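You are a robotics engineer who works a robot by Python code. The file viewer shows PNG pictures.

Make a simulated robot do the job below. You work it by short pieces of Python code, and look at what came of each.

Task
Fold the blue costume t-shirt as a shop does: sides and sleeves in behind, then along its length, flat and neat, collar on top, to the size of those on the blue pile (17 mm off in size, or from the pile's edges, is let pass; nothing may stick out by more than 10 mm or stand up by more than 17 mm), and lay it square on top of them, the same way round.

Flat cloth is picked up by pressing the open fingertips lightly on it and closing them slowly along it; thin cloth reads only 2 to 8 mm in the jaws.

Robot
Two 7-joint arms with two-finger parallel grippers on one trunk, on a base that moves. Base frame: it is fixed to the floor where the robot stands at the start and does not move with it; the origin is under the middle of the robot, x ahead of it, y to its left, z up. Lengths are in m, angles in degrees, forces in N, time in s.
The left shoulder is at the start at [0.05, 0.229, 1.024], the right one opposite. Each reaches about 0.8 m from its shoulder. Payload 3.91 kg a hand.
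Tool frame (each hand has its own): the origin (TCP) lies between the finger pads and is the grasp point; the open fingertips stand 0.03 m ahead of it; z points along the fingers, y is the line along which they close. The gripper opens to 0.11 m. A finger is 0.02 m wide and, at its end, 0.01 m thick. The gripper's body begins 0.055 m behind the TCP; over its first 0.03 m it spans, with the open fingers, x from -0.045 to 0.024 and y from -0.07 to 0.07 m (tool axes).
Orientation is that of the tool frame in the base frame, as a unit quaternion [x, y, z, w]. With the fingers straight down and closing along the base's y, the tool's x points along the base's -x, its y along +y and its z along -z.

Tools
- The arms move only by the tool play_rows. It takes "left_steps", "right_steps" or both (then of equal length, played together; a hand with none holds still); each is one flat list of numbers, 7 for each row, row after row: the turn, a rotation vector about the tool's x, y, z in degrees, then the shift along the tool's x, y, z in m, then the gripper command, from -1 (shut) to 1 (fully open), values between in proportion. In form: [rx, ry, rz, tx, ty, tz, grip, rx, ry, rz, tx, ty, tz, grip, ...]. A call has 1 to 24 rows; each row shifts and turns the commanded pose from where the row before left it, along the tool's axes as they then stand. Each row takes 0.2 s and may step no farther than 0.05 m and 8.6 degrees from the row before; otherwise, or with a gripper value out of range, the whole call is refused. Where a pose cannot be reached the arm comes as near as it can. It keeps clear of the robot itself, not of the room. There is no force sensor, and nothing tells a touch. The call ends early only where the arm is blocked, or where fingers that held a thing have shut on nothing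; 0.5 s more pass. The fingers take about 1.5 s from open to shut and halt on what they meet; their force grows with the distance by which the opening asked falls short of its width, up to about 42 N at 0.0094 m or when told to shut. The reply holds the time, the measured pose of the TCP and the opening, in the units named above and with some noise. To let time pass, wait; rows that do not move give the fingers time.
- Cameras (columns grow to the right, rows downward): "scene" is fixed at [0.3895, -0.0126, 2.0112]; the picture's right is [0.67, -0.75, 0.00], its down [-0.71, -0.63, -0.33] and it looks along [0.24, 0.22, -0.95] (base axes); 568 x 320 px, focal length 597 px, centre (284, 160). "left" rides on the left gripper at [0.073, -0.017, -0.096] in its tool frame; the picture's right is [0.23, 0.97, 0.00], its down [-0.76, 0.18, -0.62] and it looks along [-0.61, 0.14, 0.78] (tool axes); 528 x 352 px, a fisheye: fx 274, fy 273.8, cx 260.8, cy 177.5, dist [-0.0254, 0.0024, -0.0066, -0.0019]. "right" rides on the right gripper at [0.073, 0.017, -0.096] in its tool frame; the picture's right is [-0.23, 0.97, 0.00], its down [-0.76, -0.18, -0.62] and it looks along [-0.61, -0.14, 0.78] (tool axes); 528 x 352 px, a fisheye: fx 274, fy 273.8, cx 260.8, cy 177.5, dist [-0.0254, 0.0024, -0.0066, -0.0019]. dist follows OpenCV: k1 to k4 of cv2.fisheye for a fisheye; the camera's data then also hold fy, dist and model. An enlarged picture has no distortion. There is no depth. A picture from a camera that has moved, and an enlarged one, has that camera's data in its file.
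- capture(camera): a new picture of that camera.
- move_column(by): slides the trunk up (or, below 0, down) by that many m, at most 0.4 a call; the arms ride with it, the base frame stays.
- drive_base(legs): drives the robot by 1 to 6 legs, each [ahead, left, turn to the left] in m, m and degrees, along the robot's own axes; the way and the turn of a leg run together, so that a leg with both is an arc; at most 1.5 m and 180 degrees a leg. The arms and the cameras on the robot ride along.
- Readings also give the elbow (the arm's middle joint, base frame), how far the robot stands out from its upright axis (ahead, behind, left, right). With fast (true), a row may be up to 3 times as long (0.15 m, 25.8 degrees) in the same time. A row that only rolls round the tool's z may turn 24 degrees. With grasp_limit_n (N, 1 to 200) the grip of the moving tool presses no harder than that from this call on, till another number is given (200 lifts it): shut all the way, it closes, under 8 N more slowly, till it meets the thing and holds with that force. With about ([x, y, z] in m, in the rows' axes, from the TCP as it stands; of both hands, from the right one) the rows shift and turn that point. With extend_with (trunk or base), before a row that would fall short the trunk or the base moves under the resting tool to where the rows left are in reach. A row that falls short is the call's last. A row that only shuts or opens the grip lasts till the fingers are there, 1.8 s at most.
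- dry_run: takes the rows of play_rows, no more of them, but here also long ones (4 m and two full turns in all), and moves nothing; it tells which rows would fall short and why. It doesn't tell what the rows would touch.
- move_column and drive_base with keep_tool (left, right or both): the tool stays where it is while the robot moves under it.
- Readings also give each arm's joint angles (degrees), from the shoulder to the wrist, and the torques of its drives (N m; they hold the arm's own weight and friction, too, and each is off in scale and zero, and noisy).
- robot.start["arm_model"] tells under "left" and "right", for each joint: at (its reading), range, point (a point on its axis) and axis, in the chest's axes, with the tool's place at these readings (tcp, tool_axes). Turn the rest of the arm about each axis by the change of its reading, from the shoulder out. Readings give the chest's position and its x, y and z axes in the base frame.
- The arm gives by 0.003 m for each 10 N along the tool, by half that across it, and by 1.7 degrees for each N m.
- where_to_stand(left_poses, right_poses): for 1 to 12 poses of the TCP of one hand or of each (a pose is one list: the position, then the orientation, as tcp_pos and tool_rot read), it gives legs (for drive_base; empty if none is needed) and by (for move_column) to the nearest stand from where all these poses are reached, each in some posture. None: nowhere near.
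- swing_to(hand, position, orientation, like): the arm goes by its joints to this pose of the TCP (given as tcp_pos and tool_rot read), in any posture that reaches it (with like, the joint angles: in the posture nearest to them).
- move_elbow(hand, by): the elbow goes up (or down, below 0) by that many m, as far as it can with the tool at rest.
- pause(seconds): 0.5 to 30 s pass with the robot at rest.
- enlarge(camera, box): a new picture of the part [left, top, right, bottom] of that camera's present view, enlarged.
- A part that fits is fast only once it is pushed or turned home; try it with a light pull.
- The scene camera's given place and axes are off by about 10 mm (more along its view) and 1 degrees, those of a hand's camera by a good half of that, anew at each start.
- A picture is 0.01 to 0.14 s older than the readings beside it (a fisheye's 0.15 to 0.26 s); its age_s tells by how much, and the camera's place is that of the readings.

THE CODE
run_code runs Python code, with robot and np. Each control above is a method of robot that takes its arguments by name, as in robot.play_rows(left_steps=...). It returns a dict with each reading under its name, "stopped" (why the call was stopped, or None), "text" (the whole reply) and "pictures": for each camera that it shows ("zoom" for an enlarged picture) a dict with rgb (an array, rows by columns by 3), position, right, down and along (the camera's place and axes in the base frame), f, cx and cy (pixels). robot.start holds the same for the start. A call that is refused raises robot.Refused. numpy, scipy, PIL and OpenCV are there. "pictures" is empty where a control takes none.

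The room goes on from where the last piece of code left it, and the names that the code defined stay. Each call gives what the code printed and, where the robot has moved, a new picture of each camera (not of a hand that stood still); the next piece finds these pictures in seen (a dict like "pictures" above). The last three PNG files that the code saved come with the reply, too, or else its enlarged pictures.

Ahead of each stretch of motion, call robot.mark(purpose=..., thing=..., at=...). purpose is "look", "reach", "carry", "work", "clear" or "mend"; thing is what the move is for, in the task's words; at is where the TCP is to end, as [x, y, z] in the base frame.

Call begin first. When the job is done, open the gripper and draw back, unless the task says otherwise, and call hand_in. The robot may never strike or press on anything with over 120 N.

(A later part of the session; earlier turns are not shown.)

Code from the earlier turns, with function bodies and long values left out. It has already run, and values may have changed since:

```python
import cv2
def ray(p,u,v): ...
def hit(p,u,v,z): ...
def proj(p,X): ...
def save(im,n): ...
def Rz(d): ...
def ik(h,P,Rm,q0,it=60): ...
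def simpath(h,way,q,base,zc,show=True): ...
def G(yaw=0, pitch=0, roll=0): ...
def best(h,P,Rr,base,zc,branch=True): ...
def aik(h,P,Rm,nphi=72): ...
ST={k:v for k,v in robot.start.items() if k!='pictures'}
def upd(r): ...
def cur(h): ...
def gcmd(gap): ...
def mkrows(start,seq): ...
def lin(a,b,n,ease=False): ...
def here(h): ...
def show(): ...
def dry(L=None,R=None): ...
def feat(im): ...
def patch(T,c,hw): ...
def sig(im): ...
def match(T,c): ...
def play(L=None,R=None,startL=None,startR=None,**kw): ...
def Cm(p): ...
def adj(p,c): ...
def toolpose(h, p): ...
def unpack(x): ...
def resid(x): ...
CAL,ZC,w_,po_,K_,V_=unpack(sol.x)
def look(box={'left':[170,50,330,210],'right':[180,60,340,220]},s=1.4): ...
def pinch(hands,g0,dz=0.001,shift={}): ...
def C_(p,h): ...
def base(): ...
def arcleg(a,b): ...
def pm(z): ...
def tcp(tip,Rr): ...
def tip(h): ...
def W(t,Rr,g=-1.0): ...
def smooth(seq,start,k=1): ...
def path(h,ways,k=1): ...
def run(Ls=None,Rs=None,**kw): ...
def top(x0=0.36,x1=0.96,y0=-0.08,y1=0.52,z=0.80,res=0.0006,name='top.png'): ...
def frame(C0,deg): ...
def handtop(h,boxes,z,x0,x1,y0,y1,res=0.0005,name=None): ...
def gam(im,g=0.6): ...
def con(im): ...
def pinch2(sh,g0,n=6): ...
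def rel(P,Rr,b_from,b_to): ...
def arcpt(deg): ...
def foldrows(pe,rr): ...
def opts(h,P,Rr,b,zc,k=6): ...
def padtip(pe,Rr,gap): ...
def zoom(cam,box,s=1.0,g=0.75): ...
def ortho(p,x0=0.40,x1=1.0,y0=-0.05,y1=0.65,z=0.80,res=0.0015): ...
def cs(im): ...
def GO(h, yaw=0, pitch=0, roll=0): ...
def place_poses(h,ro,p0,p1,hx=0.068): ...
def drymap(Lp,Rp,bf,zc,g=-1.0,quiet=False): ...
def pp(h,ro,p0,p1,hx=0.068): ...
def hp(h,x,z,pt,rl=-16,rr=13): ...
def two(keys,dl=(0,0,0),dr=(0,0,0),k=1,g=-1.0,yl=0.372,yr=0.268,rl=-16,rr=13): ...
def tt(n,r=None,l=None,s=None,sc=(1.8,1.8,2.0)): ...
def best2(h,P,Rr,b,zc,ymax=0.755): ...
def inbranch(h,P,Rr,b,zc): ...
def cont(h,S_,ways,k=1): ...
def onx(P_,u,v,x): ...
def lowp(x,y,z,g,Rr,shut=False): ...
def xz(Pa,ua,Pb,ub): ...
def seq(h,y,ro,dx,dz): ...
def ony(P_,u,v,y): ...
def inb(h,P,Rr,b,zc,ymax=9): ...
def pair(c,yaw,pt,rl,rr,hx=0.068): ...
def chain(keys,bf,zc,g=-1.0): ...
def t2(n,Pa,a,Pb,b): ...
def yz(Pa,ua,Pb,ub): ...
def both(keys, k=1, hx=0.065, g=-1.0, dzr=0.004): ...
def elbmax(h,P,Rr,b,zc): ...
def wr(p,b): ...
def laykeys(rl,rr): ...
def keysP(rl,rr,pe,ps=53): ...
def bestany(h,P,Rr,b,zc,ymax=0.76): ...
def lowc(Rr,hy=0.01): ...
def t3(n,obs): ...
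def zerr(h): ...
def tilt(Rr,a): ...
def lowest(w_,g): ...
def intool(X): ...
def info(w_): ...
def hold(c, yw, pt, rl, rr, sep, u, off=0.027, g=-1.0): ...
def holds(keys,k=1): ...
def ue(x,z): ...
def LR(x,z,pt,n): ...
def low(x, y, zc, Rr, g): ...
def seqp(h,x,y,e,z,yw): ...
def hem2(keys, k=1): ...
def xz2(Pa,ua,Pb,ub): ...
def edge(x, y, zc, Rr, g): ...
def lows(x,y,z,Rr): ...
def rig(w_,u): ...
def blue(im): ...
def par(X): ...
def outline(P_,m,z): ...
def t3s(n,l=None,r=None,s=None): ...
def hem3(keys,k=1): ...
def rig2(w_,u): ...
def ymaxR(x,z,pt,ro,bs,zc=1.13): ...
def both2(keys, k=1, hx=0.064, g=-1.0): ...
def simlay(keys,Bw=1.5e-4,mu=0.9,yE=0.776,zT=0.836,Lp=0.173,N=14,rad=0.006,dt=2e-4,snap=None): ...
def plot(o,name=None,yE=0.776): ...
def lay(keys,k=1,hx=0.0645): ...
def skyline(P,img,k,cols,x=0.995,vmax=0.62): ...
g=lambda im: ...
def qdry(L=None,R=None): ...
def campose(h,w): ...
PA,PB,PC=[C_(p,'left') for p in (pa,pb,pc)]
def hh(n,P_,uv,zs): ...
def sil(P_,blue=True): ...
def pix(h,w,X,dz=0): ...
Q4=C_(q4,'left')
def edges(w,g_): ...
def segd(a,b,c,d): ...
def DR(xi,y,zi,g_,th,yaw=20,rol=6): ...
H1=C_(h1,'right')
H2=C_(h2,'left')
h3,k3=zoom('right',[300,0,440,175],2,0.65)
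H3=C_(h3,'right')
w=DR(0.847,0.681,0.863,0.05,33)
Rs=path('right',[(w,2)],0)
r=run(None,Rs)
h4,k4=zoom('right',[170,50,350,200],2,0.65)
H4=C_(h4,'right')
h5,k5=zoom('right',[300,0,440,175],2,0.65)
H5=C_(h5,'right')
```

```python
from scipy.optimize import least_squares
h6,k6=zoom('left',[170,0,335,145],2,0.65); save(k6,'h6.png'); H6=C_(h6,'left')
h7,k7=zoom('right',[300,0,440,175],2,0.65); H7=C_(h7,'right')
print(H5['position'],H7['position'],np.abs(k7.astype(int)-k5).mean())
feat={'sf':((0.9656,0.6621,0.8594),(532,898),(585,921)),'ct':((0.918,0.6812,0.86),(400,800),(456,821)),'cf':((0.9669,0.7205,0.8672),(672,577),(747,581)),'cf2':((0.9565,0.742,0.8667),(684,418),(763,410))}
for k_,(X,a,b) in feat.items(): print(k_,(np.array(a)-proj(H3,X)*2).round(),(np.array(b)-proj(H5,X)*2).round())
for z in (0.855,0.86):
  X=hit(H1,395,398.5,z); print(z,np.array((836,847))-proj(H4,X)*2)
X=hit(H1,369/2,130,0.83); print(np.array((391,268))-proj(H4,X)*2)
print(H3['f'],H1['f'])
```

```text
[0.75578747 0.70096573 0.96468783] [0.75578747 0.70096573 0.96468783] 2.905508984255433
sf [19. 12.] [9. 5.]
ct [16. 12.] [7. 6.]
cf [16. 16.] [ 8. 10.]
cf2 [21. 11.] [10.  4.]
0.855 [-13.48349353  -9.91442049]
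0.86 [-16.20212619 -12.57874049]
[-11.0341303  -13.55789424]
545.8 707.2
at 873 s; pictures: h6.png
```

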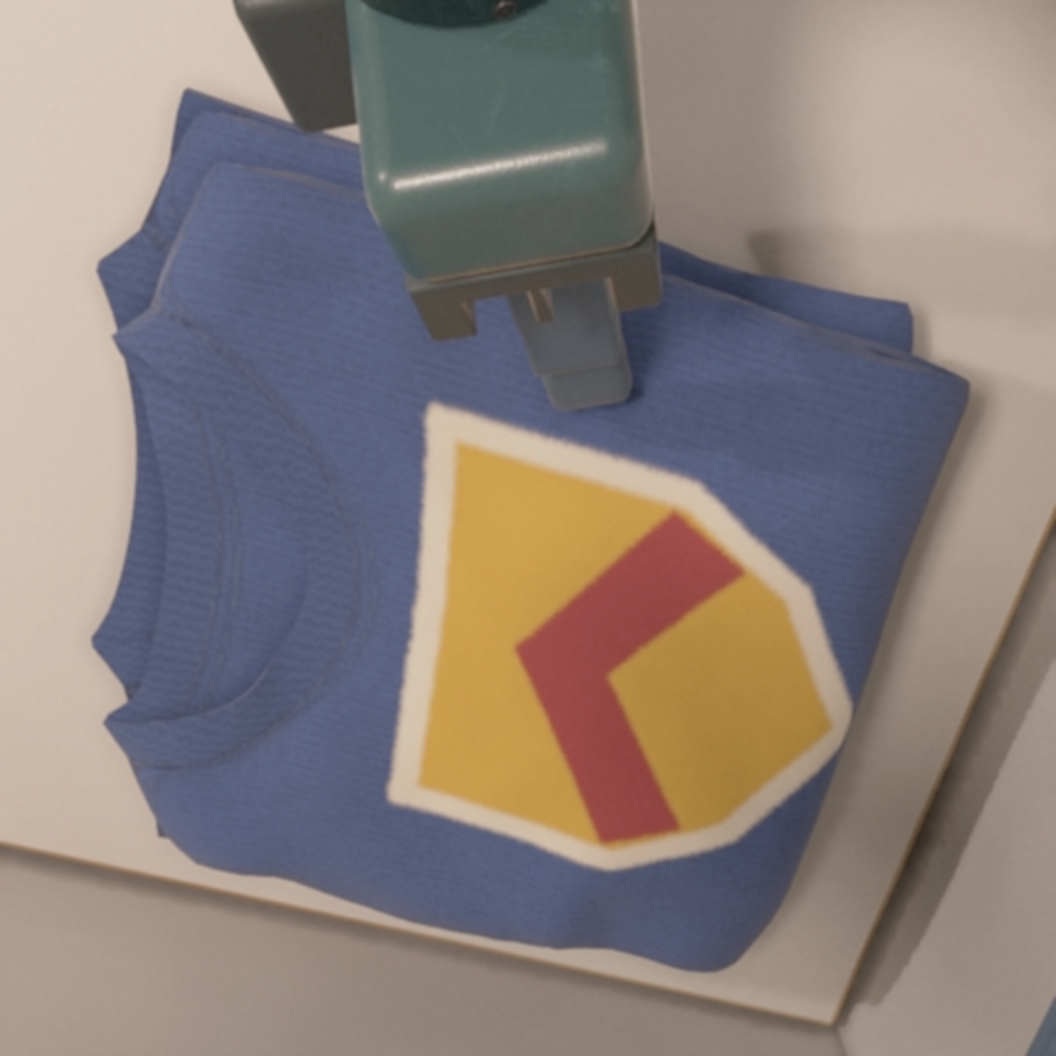

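```python
for nme,uv,zs in [('sil',(302,708),[0.80,0.81]),('line',(333,708),[0.81,0.82]),('pile top edge',(363,708),[0.825,0.83]),('hem edge',(492,500),[0.838,0.842]),('chest edge',(520,500),[0.847,0.851]),('finger',(298,708),[0.837])]: hh(nme,H4,uv,zs)
hh('inner finger outer corners',H6,(630,398),[0.868]); hh('',H6,(557,409),[0.867])
print(edges((cur('right')[0],cur('right')[1]),0.0498))
```

```text
sil [[0.824, 0.6474, 0.8], [0.8199, 0.6506, 0.81]]
line [[0.8239, 0.6503, 0.81], [0.8195, 0.6536, 0.82]]
pile top edge [[0.821, 0.6549, 0.825], [0.8186, 0.6566, 0.83]]
hem edge [[0.8284, 0.68, 0.838], [0.8261, 0.6807, 0.842]]
chest edge [[0.8263, 0.6815, 0.847], [0.8239, 0.6822, 0.851]]
finger [[0.8083, 0.6595, 0.837]]
inner finger outer corners [[0.847, 0.694, 0.868]]
 [[0.8543, 0.6767, 0.867]]
(array([0.8455, 0.6828, 0.8645]), array([0.8064, 0.6684, 0.8373]))
at 873 s; pictures: none, as the robot has not moved
```

```python
FE={'Phem':((187,90),0.82),'Ptip':((98,268),0.827),'Pftip':((92,640),0.827),'Pfold':((908,303),0.82),'shoulder':((216,163),0.85),'tip':((114,335),0.848),'ftip':((105,722),0.851),'fhem':((160,836),0.842),'foldN':((970,383),0.853),'shN':((432,402),0.858),'shF':((390,800),0.859),'chev':((517,650),0.858),'shTip':((833,727),0.865),'farfold':((728,965),0.853),'tbl':((836,1024),0.7965)}
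ref_g=cv2.cvtColor(k6,cv2.COLOR_RGB2LAB).astype(np.float32); REF=H6
def farsil(P_,im):
    m=(im[...,2].astype(int)-im[...,0])>8; out=[]
    for u in (230,300,400,500,570,630,700):
        v=np.where(m[700:,u])[0].max()+700; out.append(hit(P_,u/2,v/2,0.852)[:2])
    return np.array(out)
fs0=farsil(H6,k6)
def track(name='t.png'):
    p_,im=zoom('left',[170,0,335,145],2,0.65); P_=C_(p_,'left'); L_=cv2.cvtColor(im,cv2.COLOR_RGB2LAB).astype(np.float32); s=''
    for k_,((u,v),z) in FE.items():
        h_=14 if k_=='fhem' else 20; S_=55
        T=ref_g[v-h_:v+h_,u-h_:u+h_]; u0,v0=max(u-h_-S_,0),max(v-h_-S_,0)
        M=cv2.matchTemplate(L_[v0:v+h_+S_,u0:u+h_+S_],T,cv2.TM_CCOEFF_NORMED); _,sc,_,(a,b)=cv2.minMaxLoc(M)
        d_=(hit(P_,(u0+a+h_)/2,(v0+b+h_)/2,z)-hit(REF,u/2,v/2,z))*1000
        s+=f'{k_}({d_[0]:.1f},{d_[1]:.1f}){"" if sc>0.85 else "?"} '
    print(s); print('far sil dx',((farsil(P_,im)-fs0)[:,0]*1000).round(1)); save(im,name); return P_,im
def rz(name='rz.png'):
    p_,im=zoom('right',[170,50,350,200],2,0.65); save(im,name); return C_(p_,'right'),im
w=DR(0.853,0.68,0.851,0.05,33); print(edges(w,0.05))
Rs=path('right',[(DR(0.852,0.68,0.858,0.05,33),1),(w,2)],0)
robot.mark(purpose='mend',thing='blue costume t-shirt',at=list(map(float,w[0])))
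r=run(None,Rs); print(r['stopped'], edges(cur('right'),0.0498))
_=track(); _=rz()
```

```text
(array([0.853, 0.68 , 0.851]), array([0.8136, 0.6657, 0.8238]))
right at [0.8185 0.6659 0.8642] err mm [-0.6  1.6  1.8] deg [ 0.2 -0.1  0.1] gap 0.0498 tq [8.38, -3.3, 1.23, 0.2, -0.14, -0.29, -0.14]
None (array([0.8523, 0.6817, 0.8528]), array([0.8131, 0.6674, 0.8256]))
Phem(3.8,-0.1) Ptip(4.0,0.0) Pftip(3.8,0.6) Pfold(3.1,-0.3) shoulder(4.8,-0.2)? tip(4.7,0.3) ftip(4.5,0.6) fhem(5.0,1.2) foldN(3.4,-0.6) shN(2.8,0.7) shF(3.7,0.8) chev(3.9,0.5) shTip(3.4,-0.1) farfold(4.1,1.2) tbl(-0.0,-0.1) 
far sil dx [4.6 4.6 4.7 4.  4.  4.  4.1]
at 874 s; pictures: scene, right, t.png, rz.png
```

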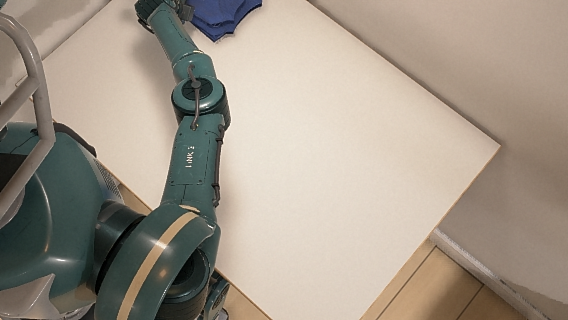

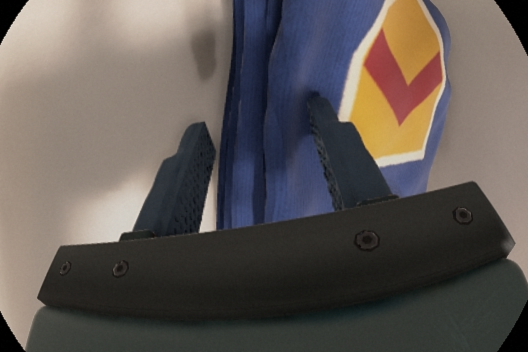

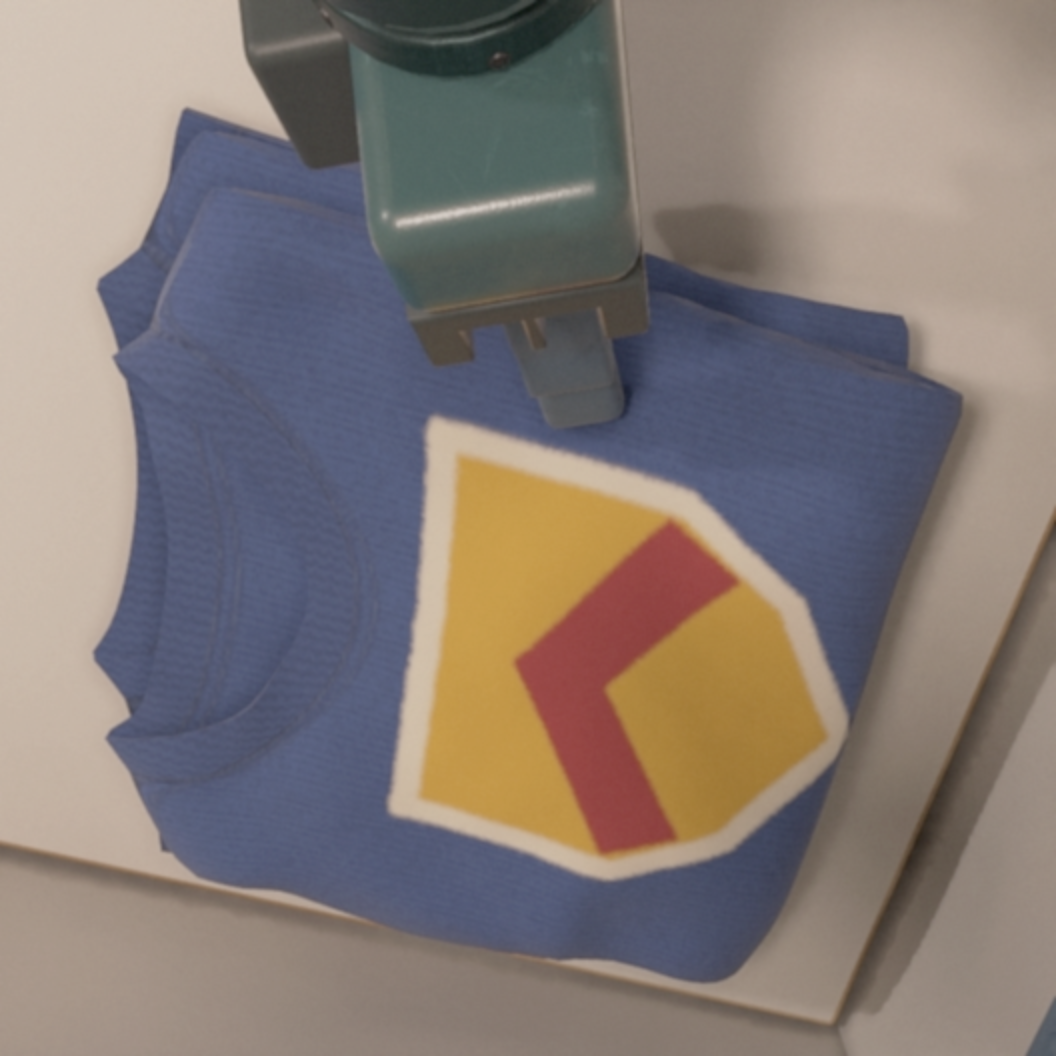

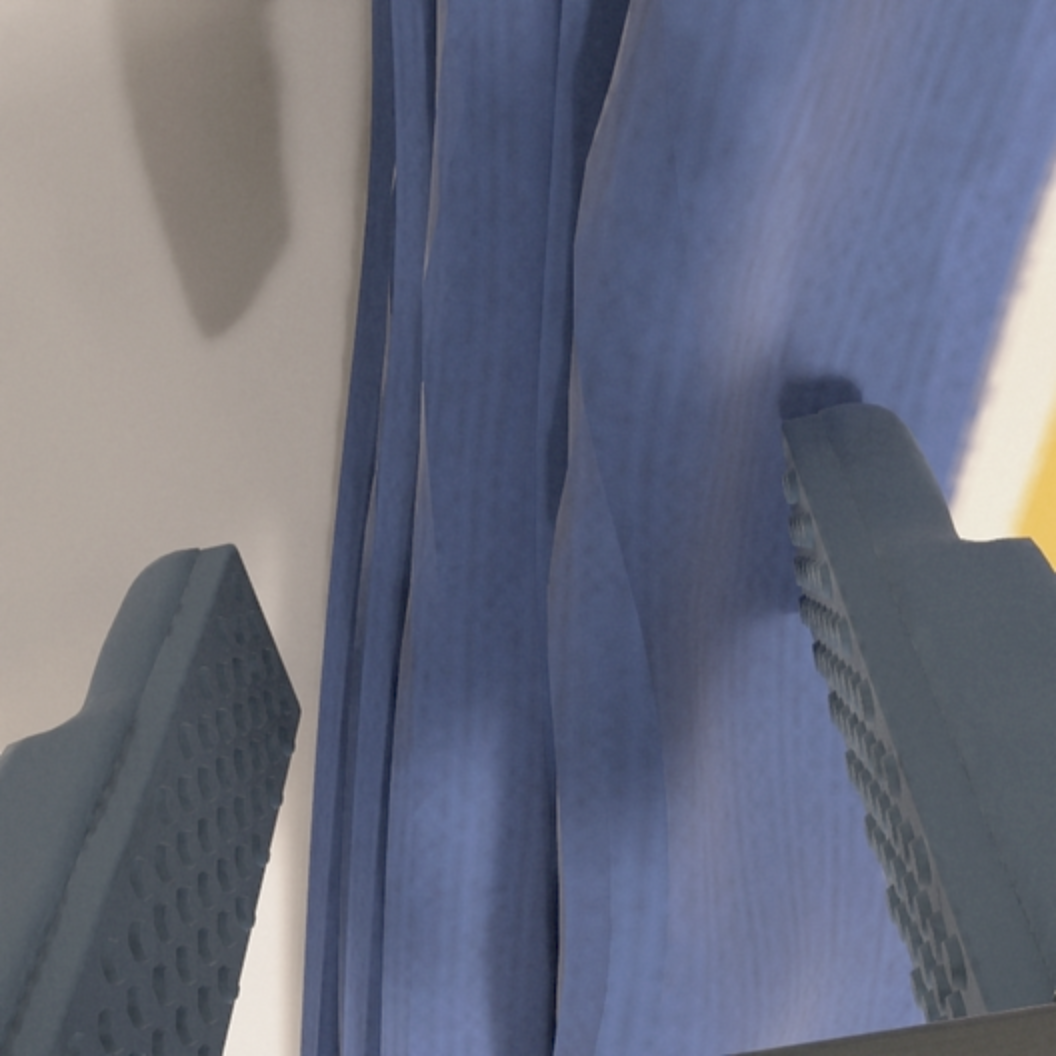

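```python
O=np.array([0.8136,0.6657,0.8238])
def OD(O,D,dz,yaw=20,rol=6):
    g_=np.hypot(D,dz); R_=G(yaw,np.degrees(np.arctan2(dz,D)),rol); n=R_.apply([0,1,0]); n=n if n[2]>0 else -n
    return W(O+n*g_/2,R_,gcmd(g_)),g_
O=O-[0,0,0.004]
w,g_=OD(O,0.0419,0.0272); print(edges(w,g_),g_)
robot.mark(purpose='mend',thing='blue costume t-shirt',at=list(map(float,w[0])))
r=run(None,path('right',[(w,1)],0)); print(r['stopped'], edges(cur('right'),ST['right_finger_gap']))
_=track(); _=rz()
```

```text
(array([0.853, 0.68 , 0.847]), array([0.8136, 0.6657, 0.8198])) 0.04995447927863927
right at [0.8183 0.6657 0.8618] err mm [-0.8  1.3  3.4] deg [ 0.3 -0.5  0.3] gap 0.0502 tq [7.17, -2.73, 1.07, 0.46, 0.41, 0.04, -0.2]
None (array([0.8523, 0.6816, 0.8508]), array([0.8131, 0.6672, 0.8231]))
Phem(4.1,-0.2) Ptip(4.1,0.1) Pftip(4.0,0.5) Pfold(3.2,-0.2) shoulder(4.5,0.2) tip(4.3,0.2) ftip(4.4,0.8) fhem(5.0,1.3) foldN(3.3,-0.8) shN(2.6,0.8) shF(3.7,0.7) chev(3.5,0.3) shTip(3.4,-0.4) farfold(4.1,1.3) tbl(0.1,0.0) 
far sil dx [4.6 4.2 4.4 4.1 4.1 4.5 4.5]
at 874 s; pictures: scene, t.png, rz.png
```

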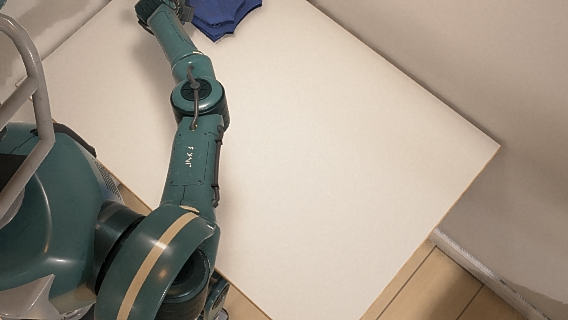

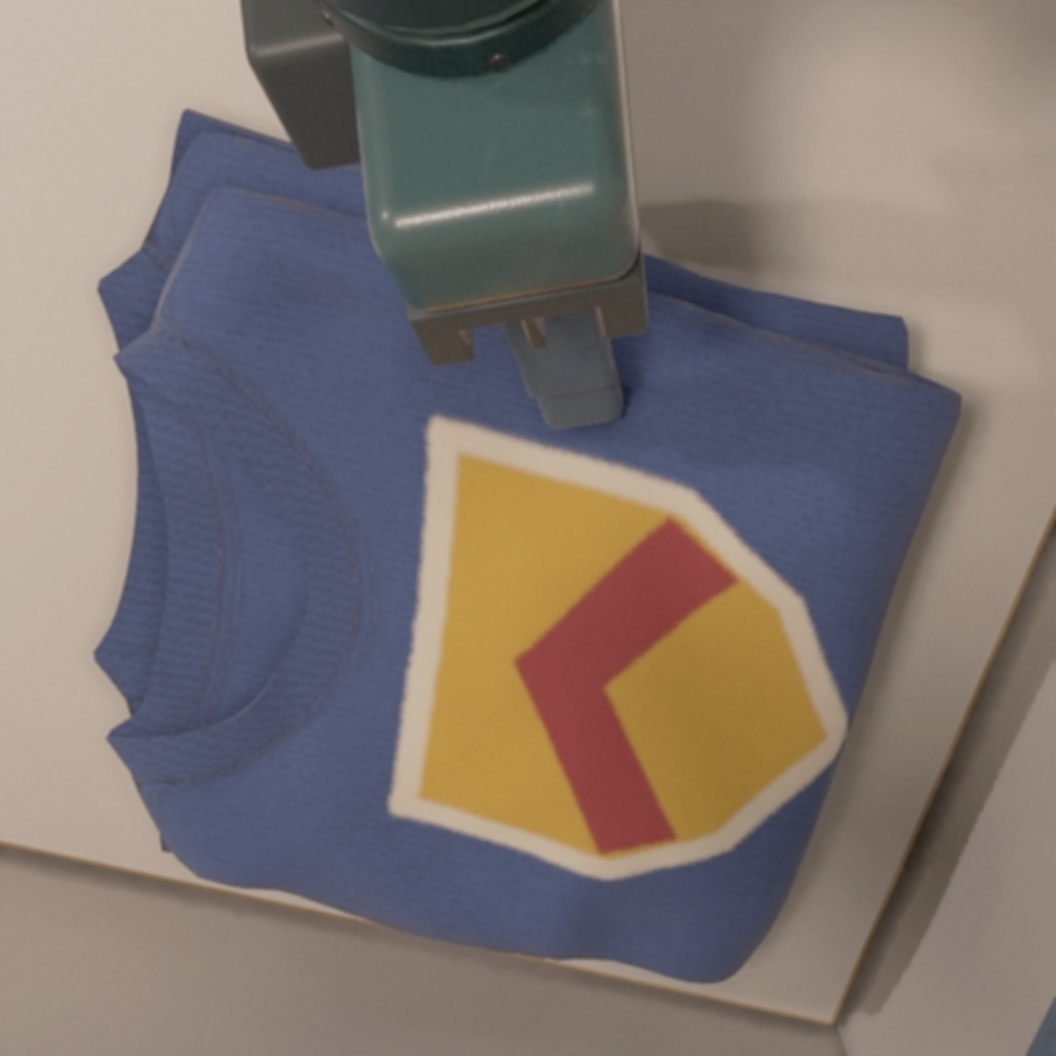

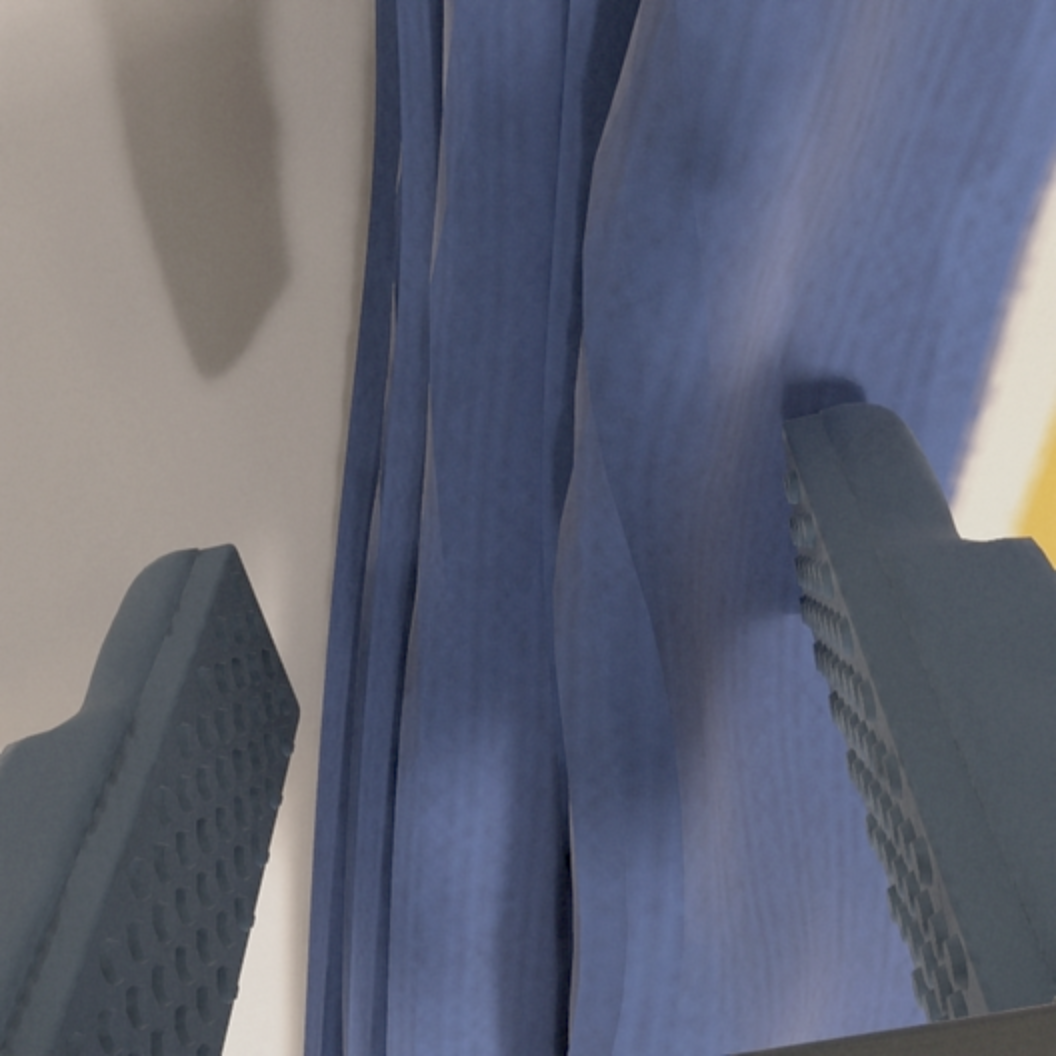

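```python
w,g_=OD(O,0.036,0.0272); print(edges(w,g_),g_)
robot.mark(purpose='mend',thing='blue costume t-shirt',at=list(map(float,w[0])))
r=run(None,path('right',[(w,1)],0)); print(r['stopped'], edges(cur('right'),ST['right_finger_gap']))
_=track(); _=rz()
```

```text
(array([0.8474, 0.678 , 0.847 ]), array([0.8136, 0.6657, 0.8198])) 0.045120283687051434
right at [0.8155 0.6649 0.8605] err mm [0.8 2.1 3.3] deg [ 0.2 -0.7  0.2] gap 0.046 tq [6.31, -3.58, 0.95, 0.36, 0.71, 0.11, -0.16]
None (array([0.8486, 0.6804, 0.851 ]), array([0.8145, 0.6678, 0.8228]))
Phem(3.8,0.1) Ptip(3.8,0.1) Pftip(3.9,0.7) Pfold(2.8,0.1) shoulder(0.9,0.8)? tip(2.7,0.1) ftip(4.1,1.6) fhem(5.3,2.3) foldN(3.6,-0.3) shN(-1.0,0.8) shF(1.7,1.5) chev(0.6,-0.1) shTip(2.7,-1.8) farfold(6.1,3.6) tbl(-0.3,0.4) 
far sil dx [5.1 5.5 5.6 4.9 5.3 5.3 7.3]
at 875 s; pictures: scene, right, t.png, rz.png
```

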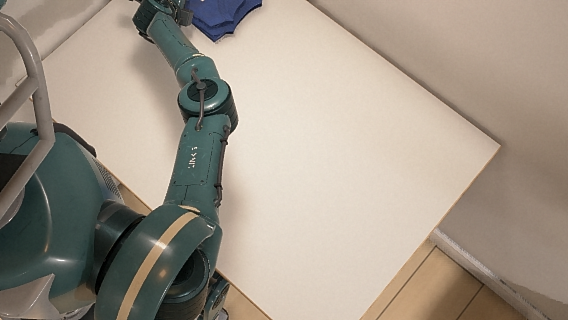

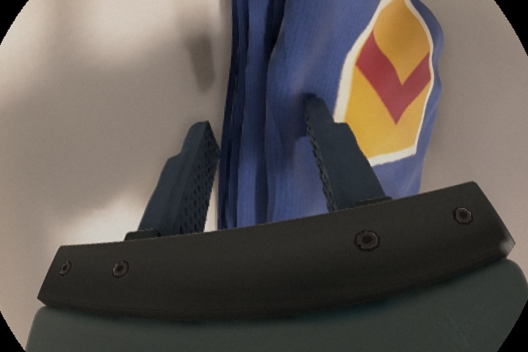

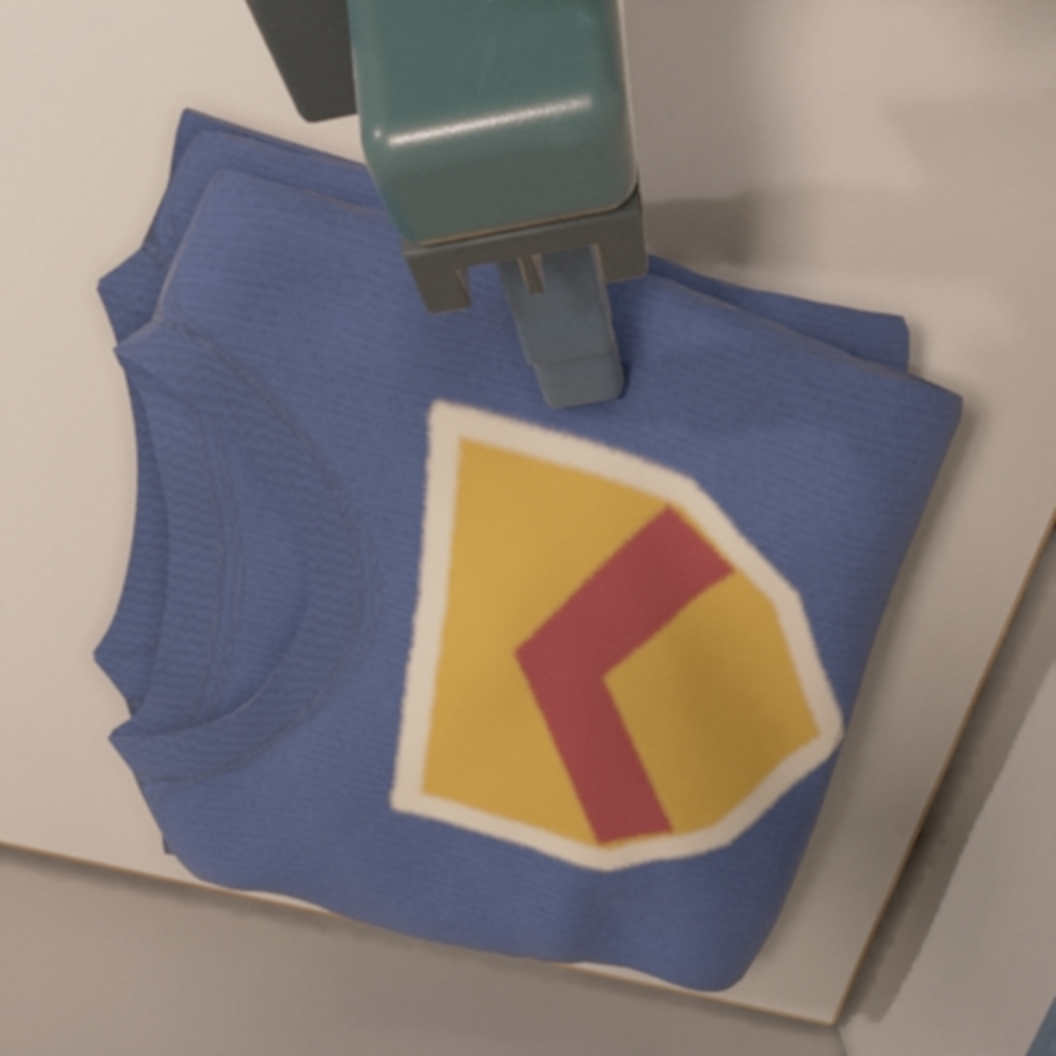

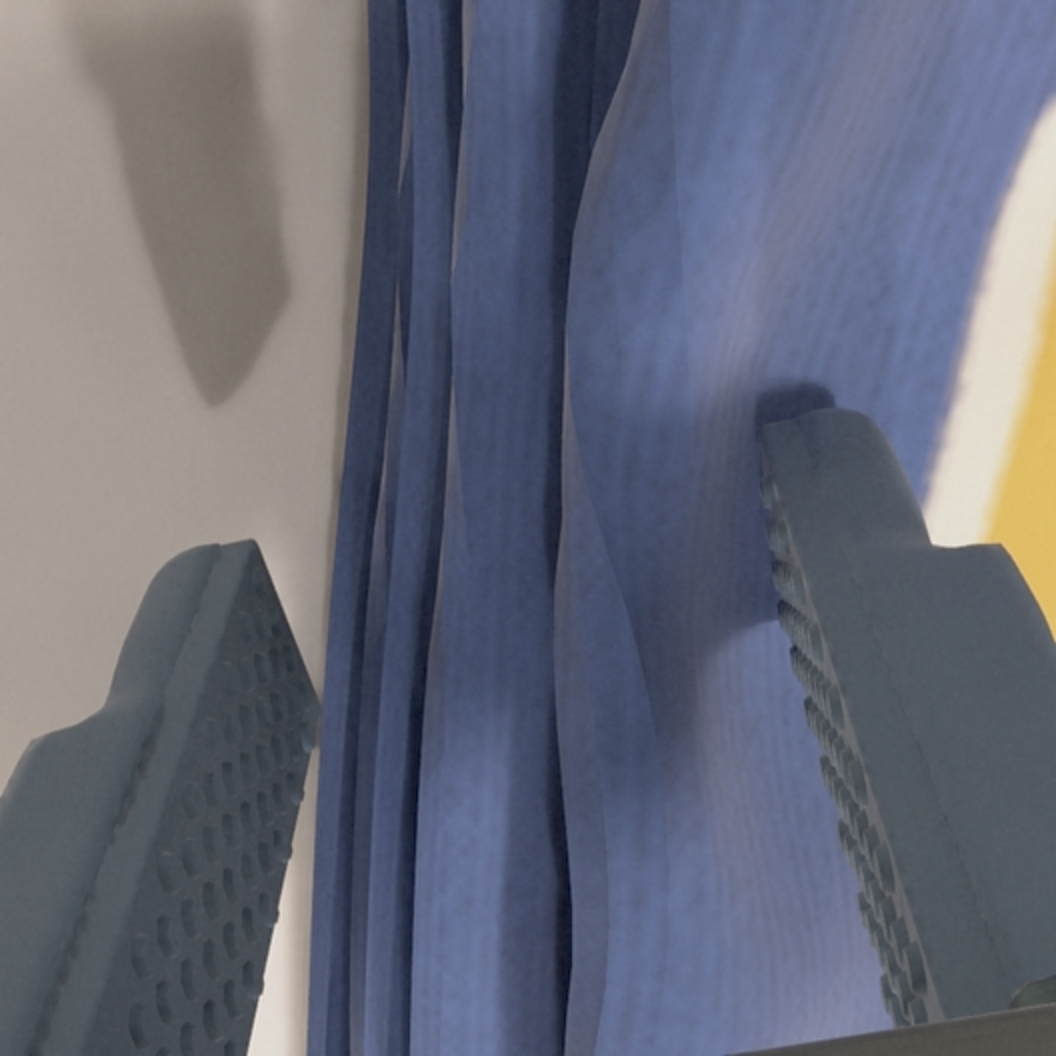

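```python
h8,k8=zoom('right',[300,0,440,175],2,0.65); save(k8,'h8.png'); H8=C_(h8,'right')
def silR(P_,im,x=1.0):
    m=(im[...,2].astype(int)-im[...,0])>8; out=[]
    for v in range(60,1040,20):
        us=np.where(m[v,500:1040])[0]
        if len(us)==0: continue
        u=us.max()+500; d_=ray(P_,u/2,v/2); X=P_['position']+d_*(x-P_['position'][0])/d_[0]; out.append(X)
    return np.array(out)
ys=np.arange(0.61,0.79,0.02)
def prof(P_,im,x):
    A=silR(P_,im,x); o=np.argsort(A[:,1]); return np.interp(ys,A[o,1],A[o,2]).round(4)
print(ys)
print(prof(H3,k3,1.0)); print(prof(H5,k5,1.0)); print(prof(H8,k8,1.004))
```

```text
[0.61 0.63 0.65 0.67 0.69 0.71 0.73 0.75 0.77 0.79]
[0.8623 0.8623 0.863  0.8657 0.8668 0.8679 0.861  0.8619 0.8592 0.8457]
[0.8599 0.8599 0.8607 0.8633 0.8644 0.8655 0.8589 0.8593 0.8576 0.8458]
[0.8615 0.8615 0.8615 0.8641 0.8657 0.8674 0.8619 0.8648 0.8642 0.8508]
at 875 s; pictures: h8.png
```

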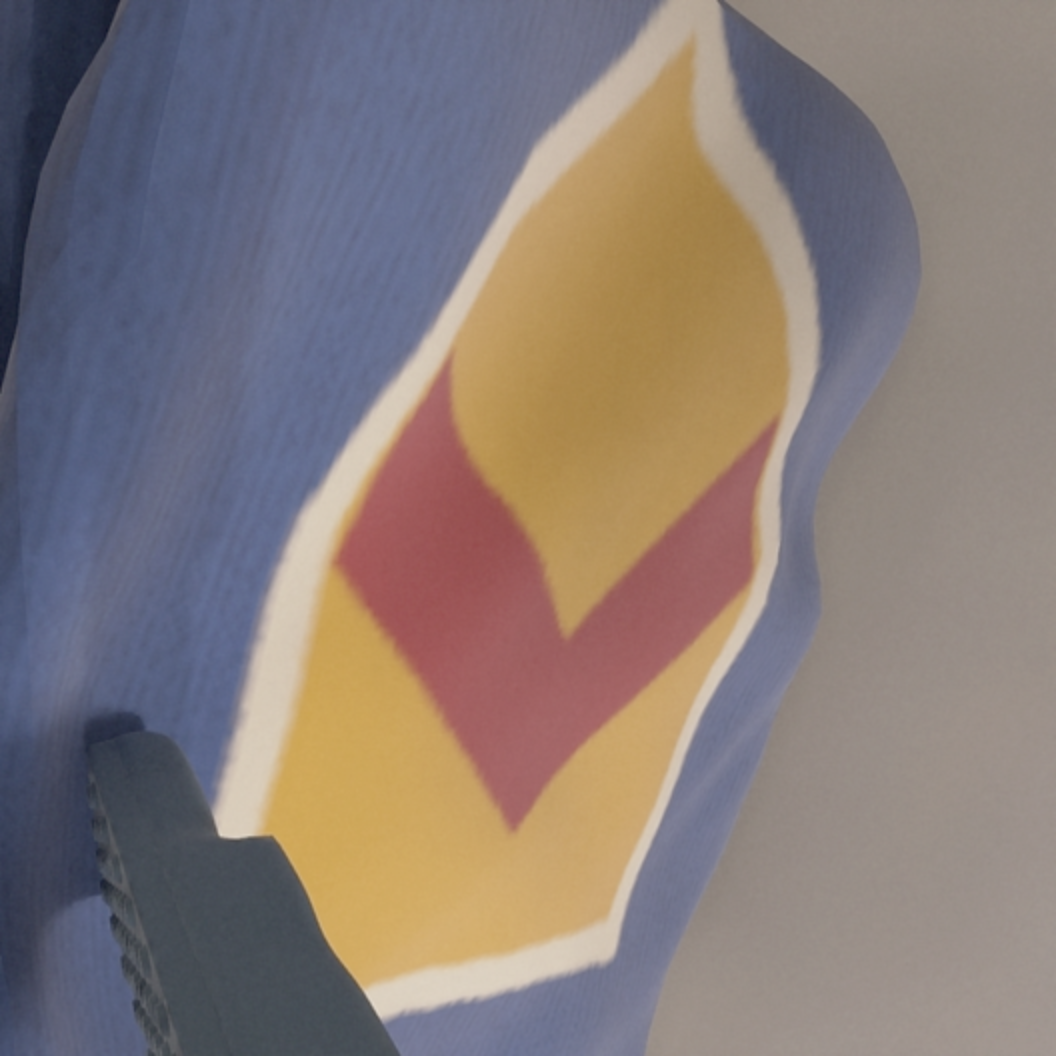

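```python
w,g_=OD(O,0.0315,0.0272,25); print(edges(w,g_),g_)
Rs=path('right',[(w,1)],0); print(qdry(None,Rs)[0])
robot.mark(purpose='mend',thing='blue costume t-shirt',at=list(map(float,w[0])))
r=run(None,Rs); print(r['stopped'], edges(cur('right'),ST['right_finger_gap']))
_=track(); _=rz()
h9,k9=zoom('right',[300,0,440,175],2,0.65); save(k9,'h9.png'); H9=C_(h9,'right'); print(prof(H9,k9,1.004))
```

```text
(array([0.8421, 0.679 , 0.847 ]), array([0.8136, 0.6657, 0.8198])) 0.04161838536031882
True
right at [0.8116 0.6629 0.8591] err mm [0.1 1.6 3.1] deg [ 0.3 -0.2  0.2] gap 0.0426 tq [6.97, -3.44, 1.15, 0.64, 0.64, -0.14, -0.17]
None (array([0.8425, 0.6809, 0.8506]), array([0.8134, 0.6674, 0.8226]))
Phem(3.6,0.4) Ptip(3.9,0.5) Pftip(3.7,0.9) Pfold(2.9,0.3) shoulder(-2.4,1.5)? tip(11.8,3.8) ftip(1.5,3.7) fhem(4.5,4.6) foldN(4.9,1.9) shN(-6.1,1.8) shF(-2.7,2.4) chev(-4.0,0.1) shTip(2.5,-5.2)? farfold(12.4,4.1)? tbl(-0.1,0.3) 
far sil dx [ 4.6  6.4  5.5  5.2  5.9  6.3 10.6]
[0.8633 0.8633 0.8633 0.8656 0.8661 0.8683 0.8642 0.8703 0.8722 0.8561]
at 876 s; pictures: scene, right, t.png, rz.png, h9.png
```

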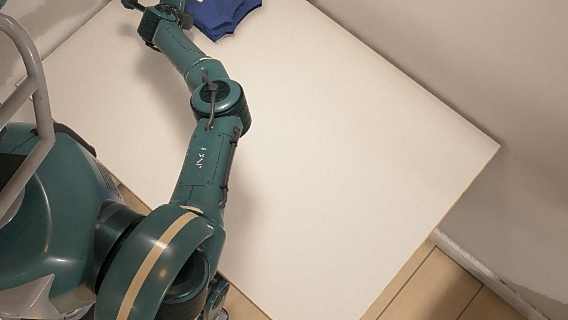

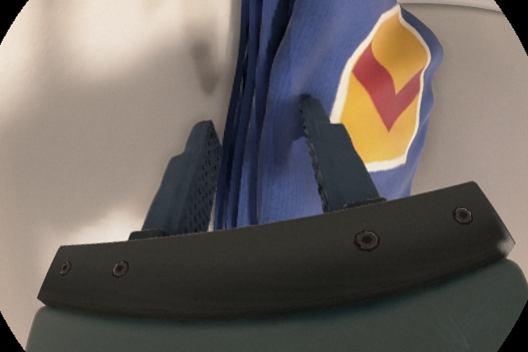

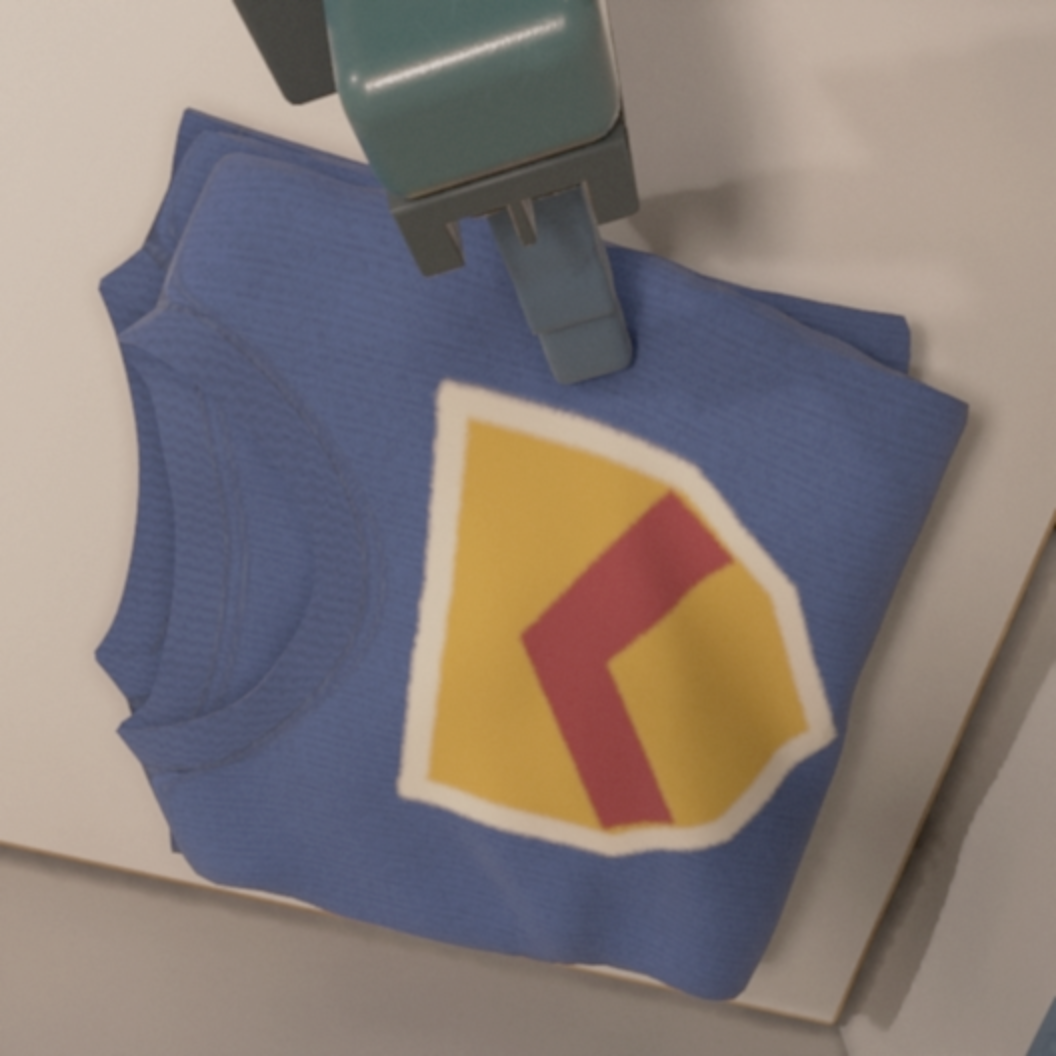

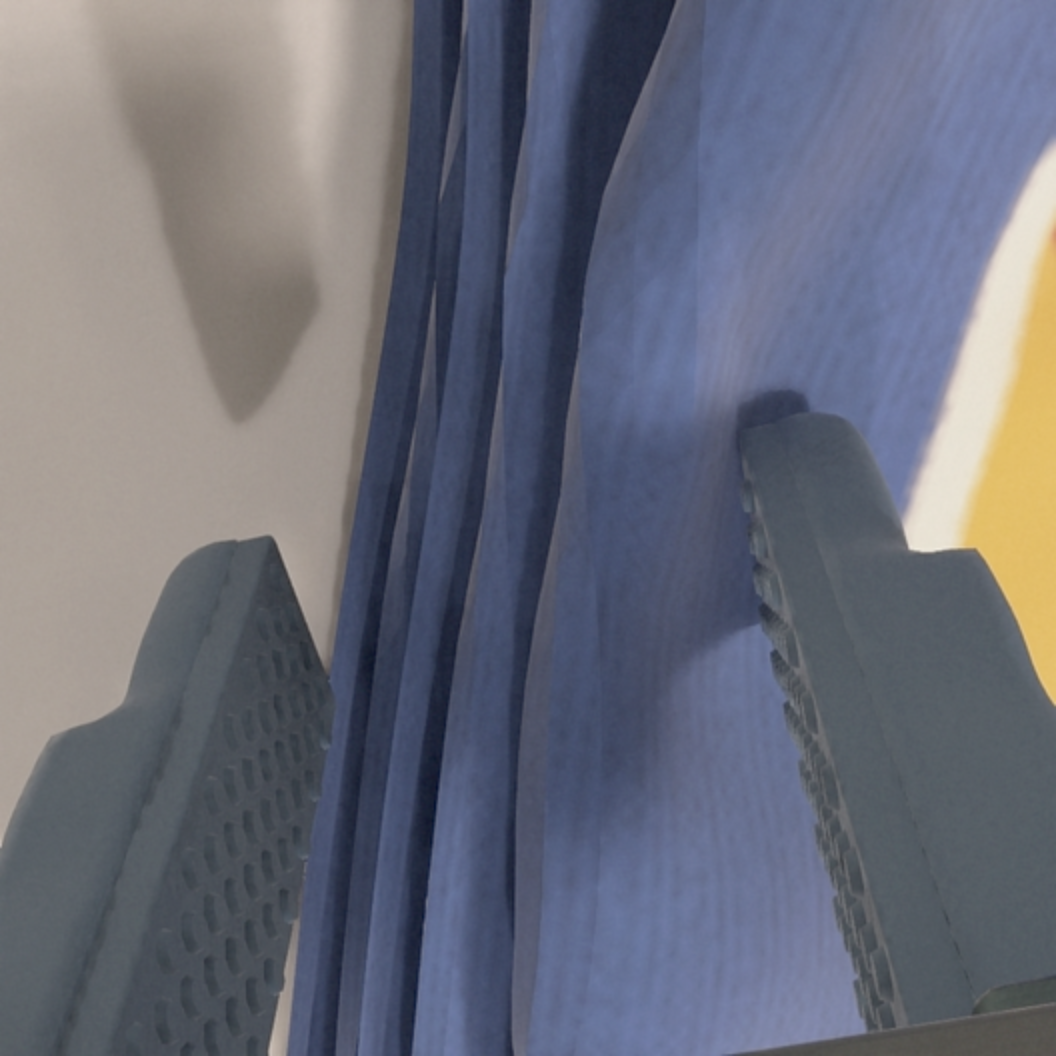

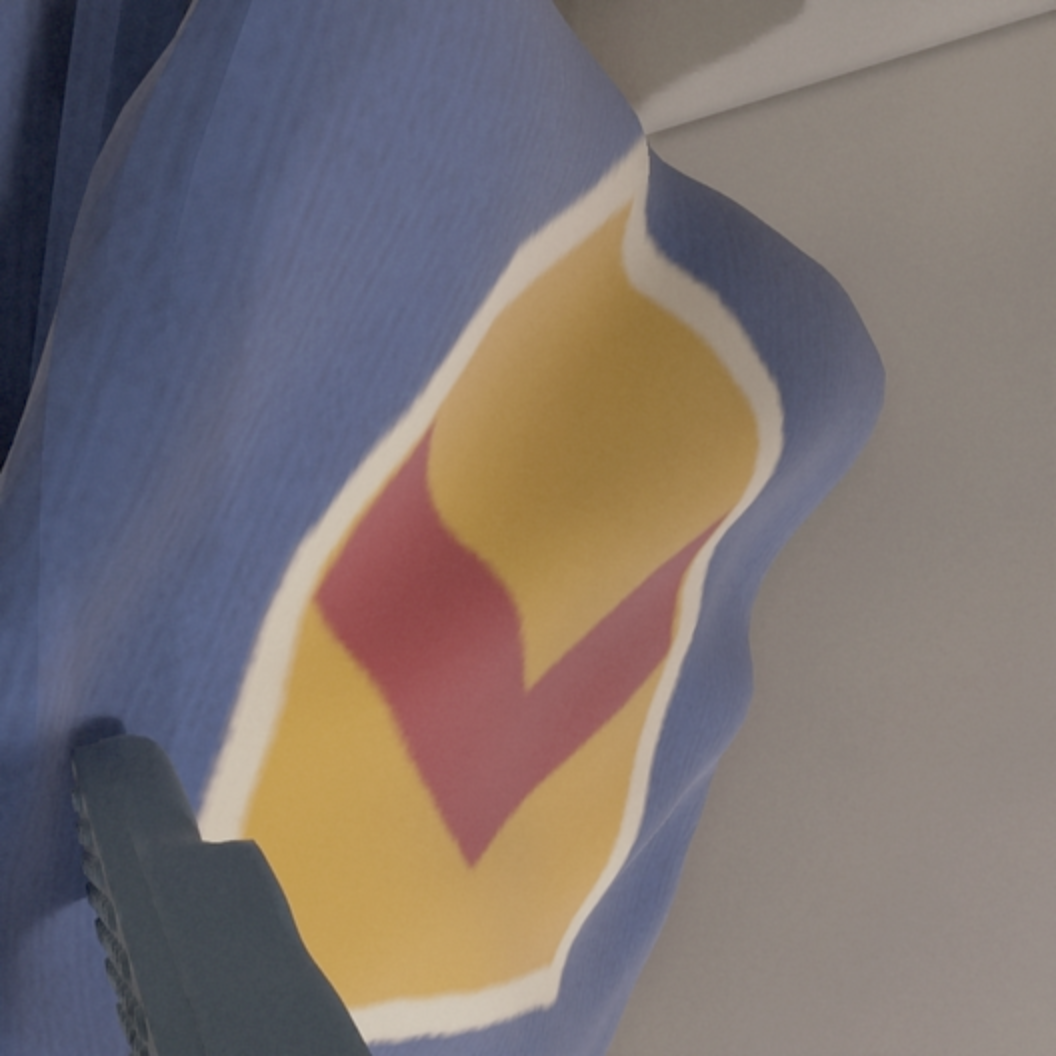

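```python
wa,_g=OD(O,0.036,0.0272,21); wb,g_=OD(O,0.042,0.0272,19)
Rs=[wa,wb]; print(qdry(None,Rs)[0])
robot.mark(purpose='mend',thing='blue costume t-shirt',at=list(map(float,wb[0])))
r=run(None,Rs); print(r['stopped'], edges(cur('right'),ST['right_finger_gap']))
_=track(); _=rz()
h9,k9=zoom('right',[300,0,440,175],2,0.65); save(k9,'h9.png'); H9=C_(h9,'right'); print(prof(H9,k9,1.004))
```

```text
True
right at [0.8174 0.667  0.8617] err mm [-1.7  2.7  3.3] deg [ 0.1 -0.2  0.2] gap 0.0505 tq [7.39, -1.9, 0.95, -0.75, 0.04, -0.01, -0.1]
None (array([0.8517, 0.6823, 0.8506]), array([0.8118, 0.6684, 0.8229]))
Phem(3.9,-0.5) Ptip(3.9,-0.2) Pftip(3.9,0.3) Pfold(3.3,-0.3) shoulder(-0.5,3.4) tip(11.6,3.1) ftip(3.5,2.3) fhem(4.3,3.4) foldN(5.7,0.4) shN(-0.1,2.1) shF(-0.2,2.1) chev(1.6,0.4) shTip(3.9,-2.0) farfold(7.3,6.0) tbl(0.6,-0.2) 
far sil dx [5.5 7.  6.8 6.2 7.  7.  9.7]
[0.8598 0.8598 0.8608 0.8632 0.8638 0.8659 0.8617 0.8641 0.8641 0.8498]
at 877 s; pictures: scene, right, t.png, rz.png, h9.png
```

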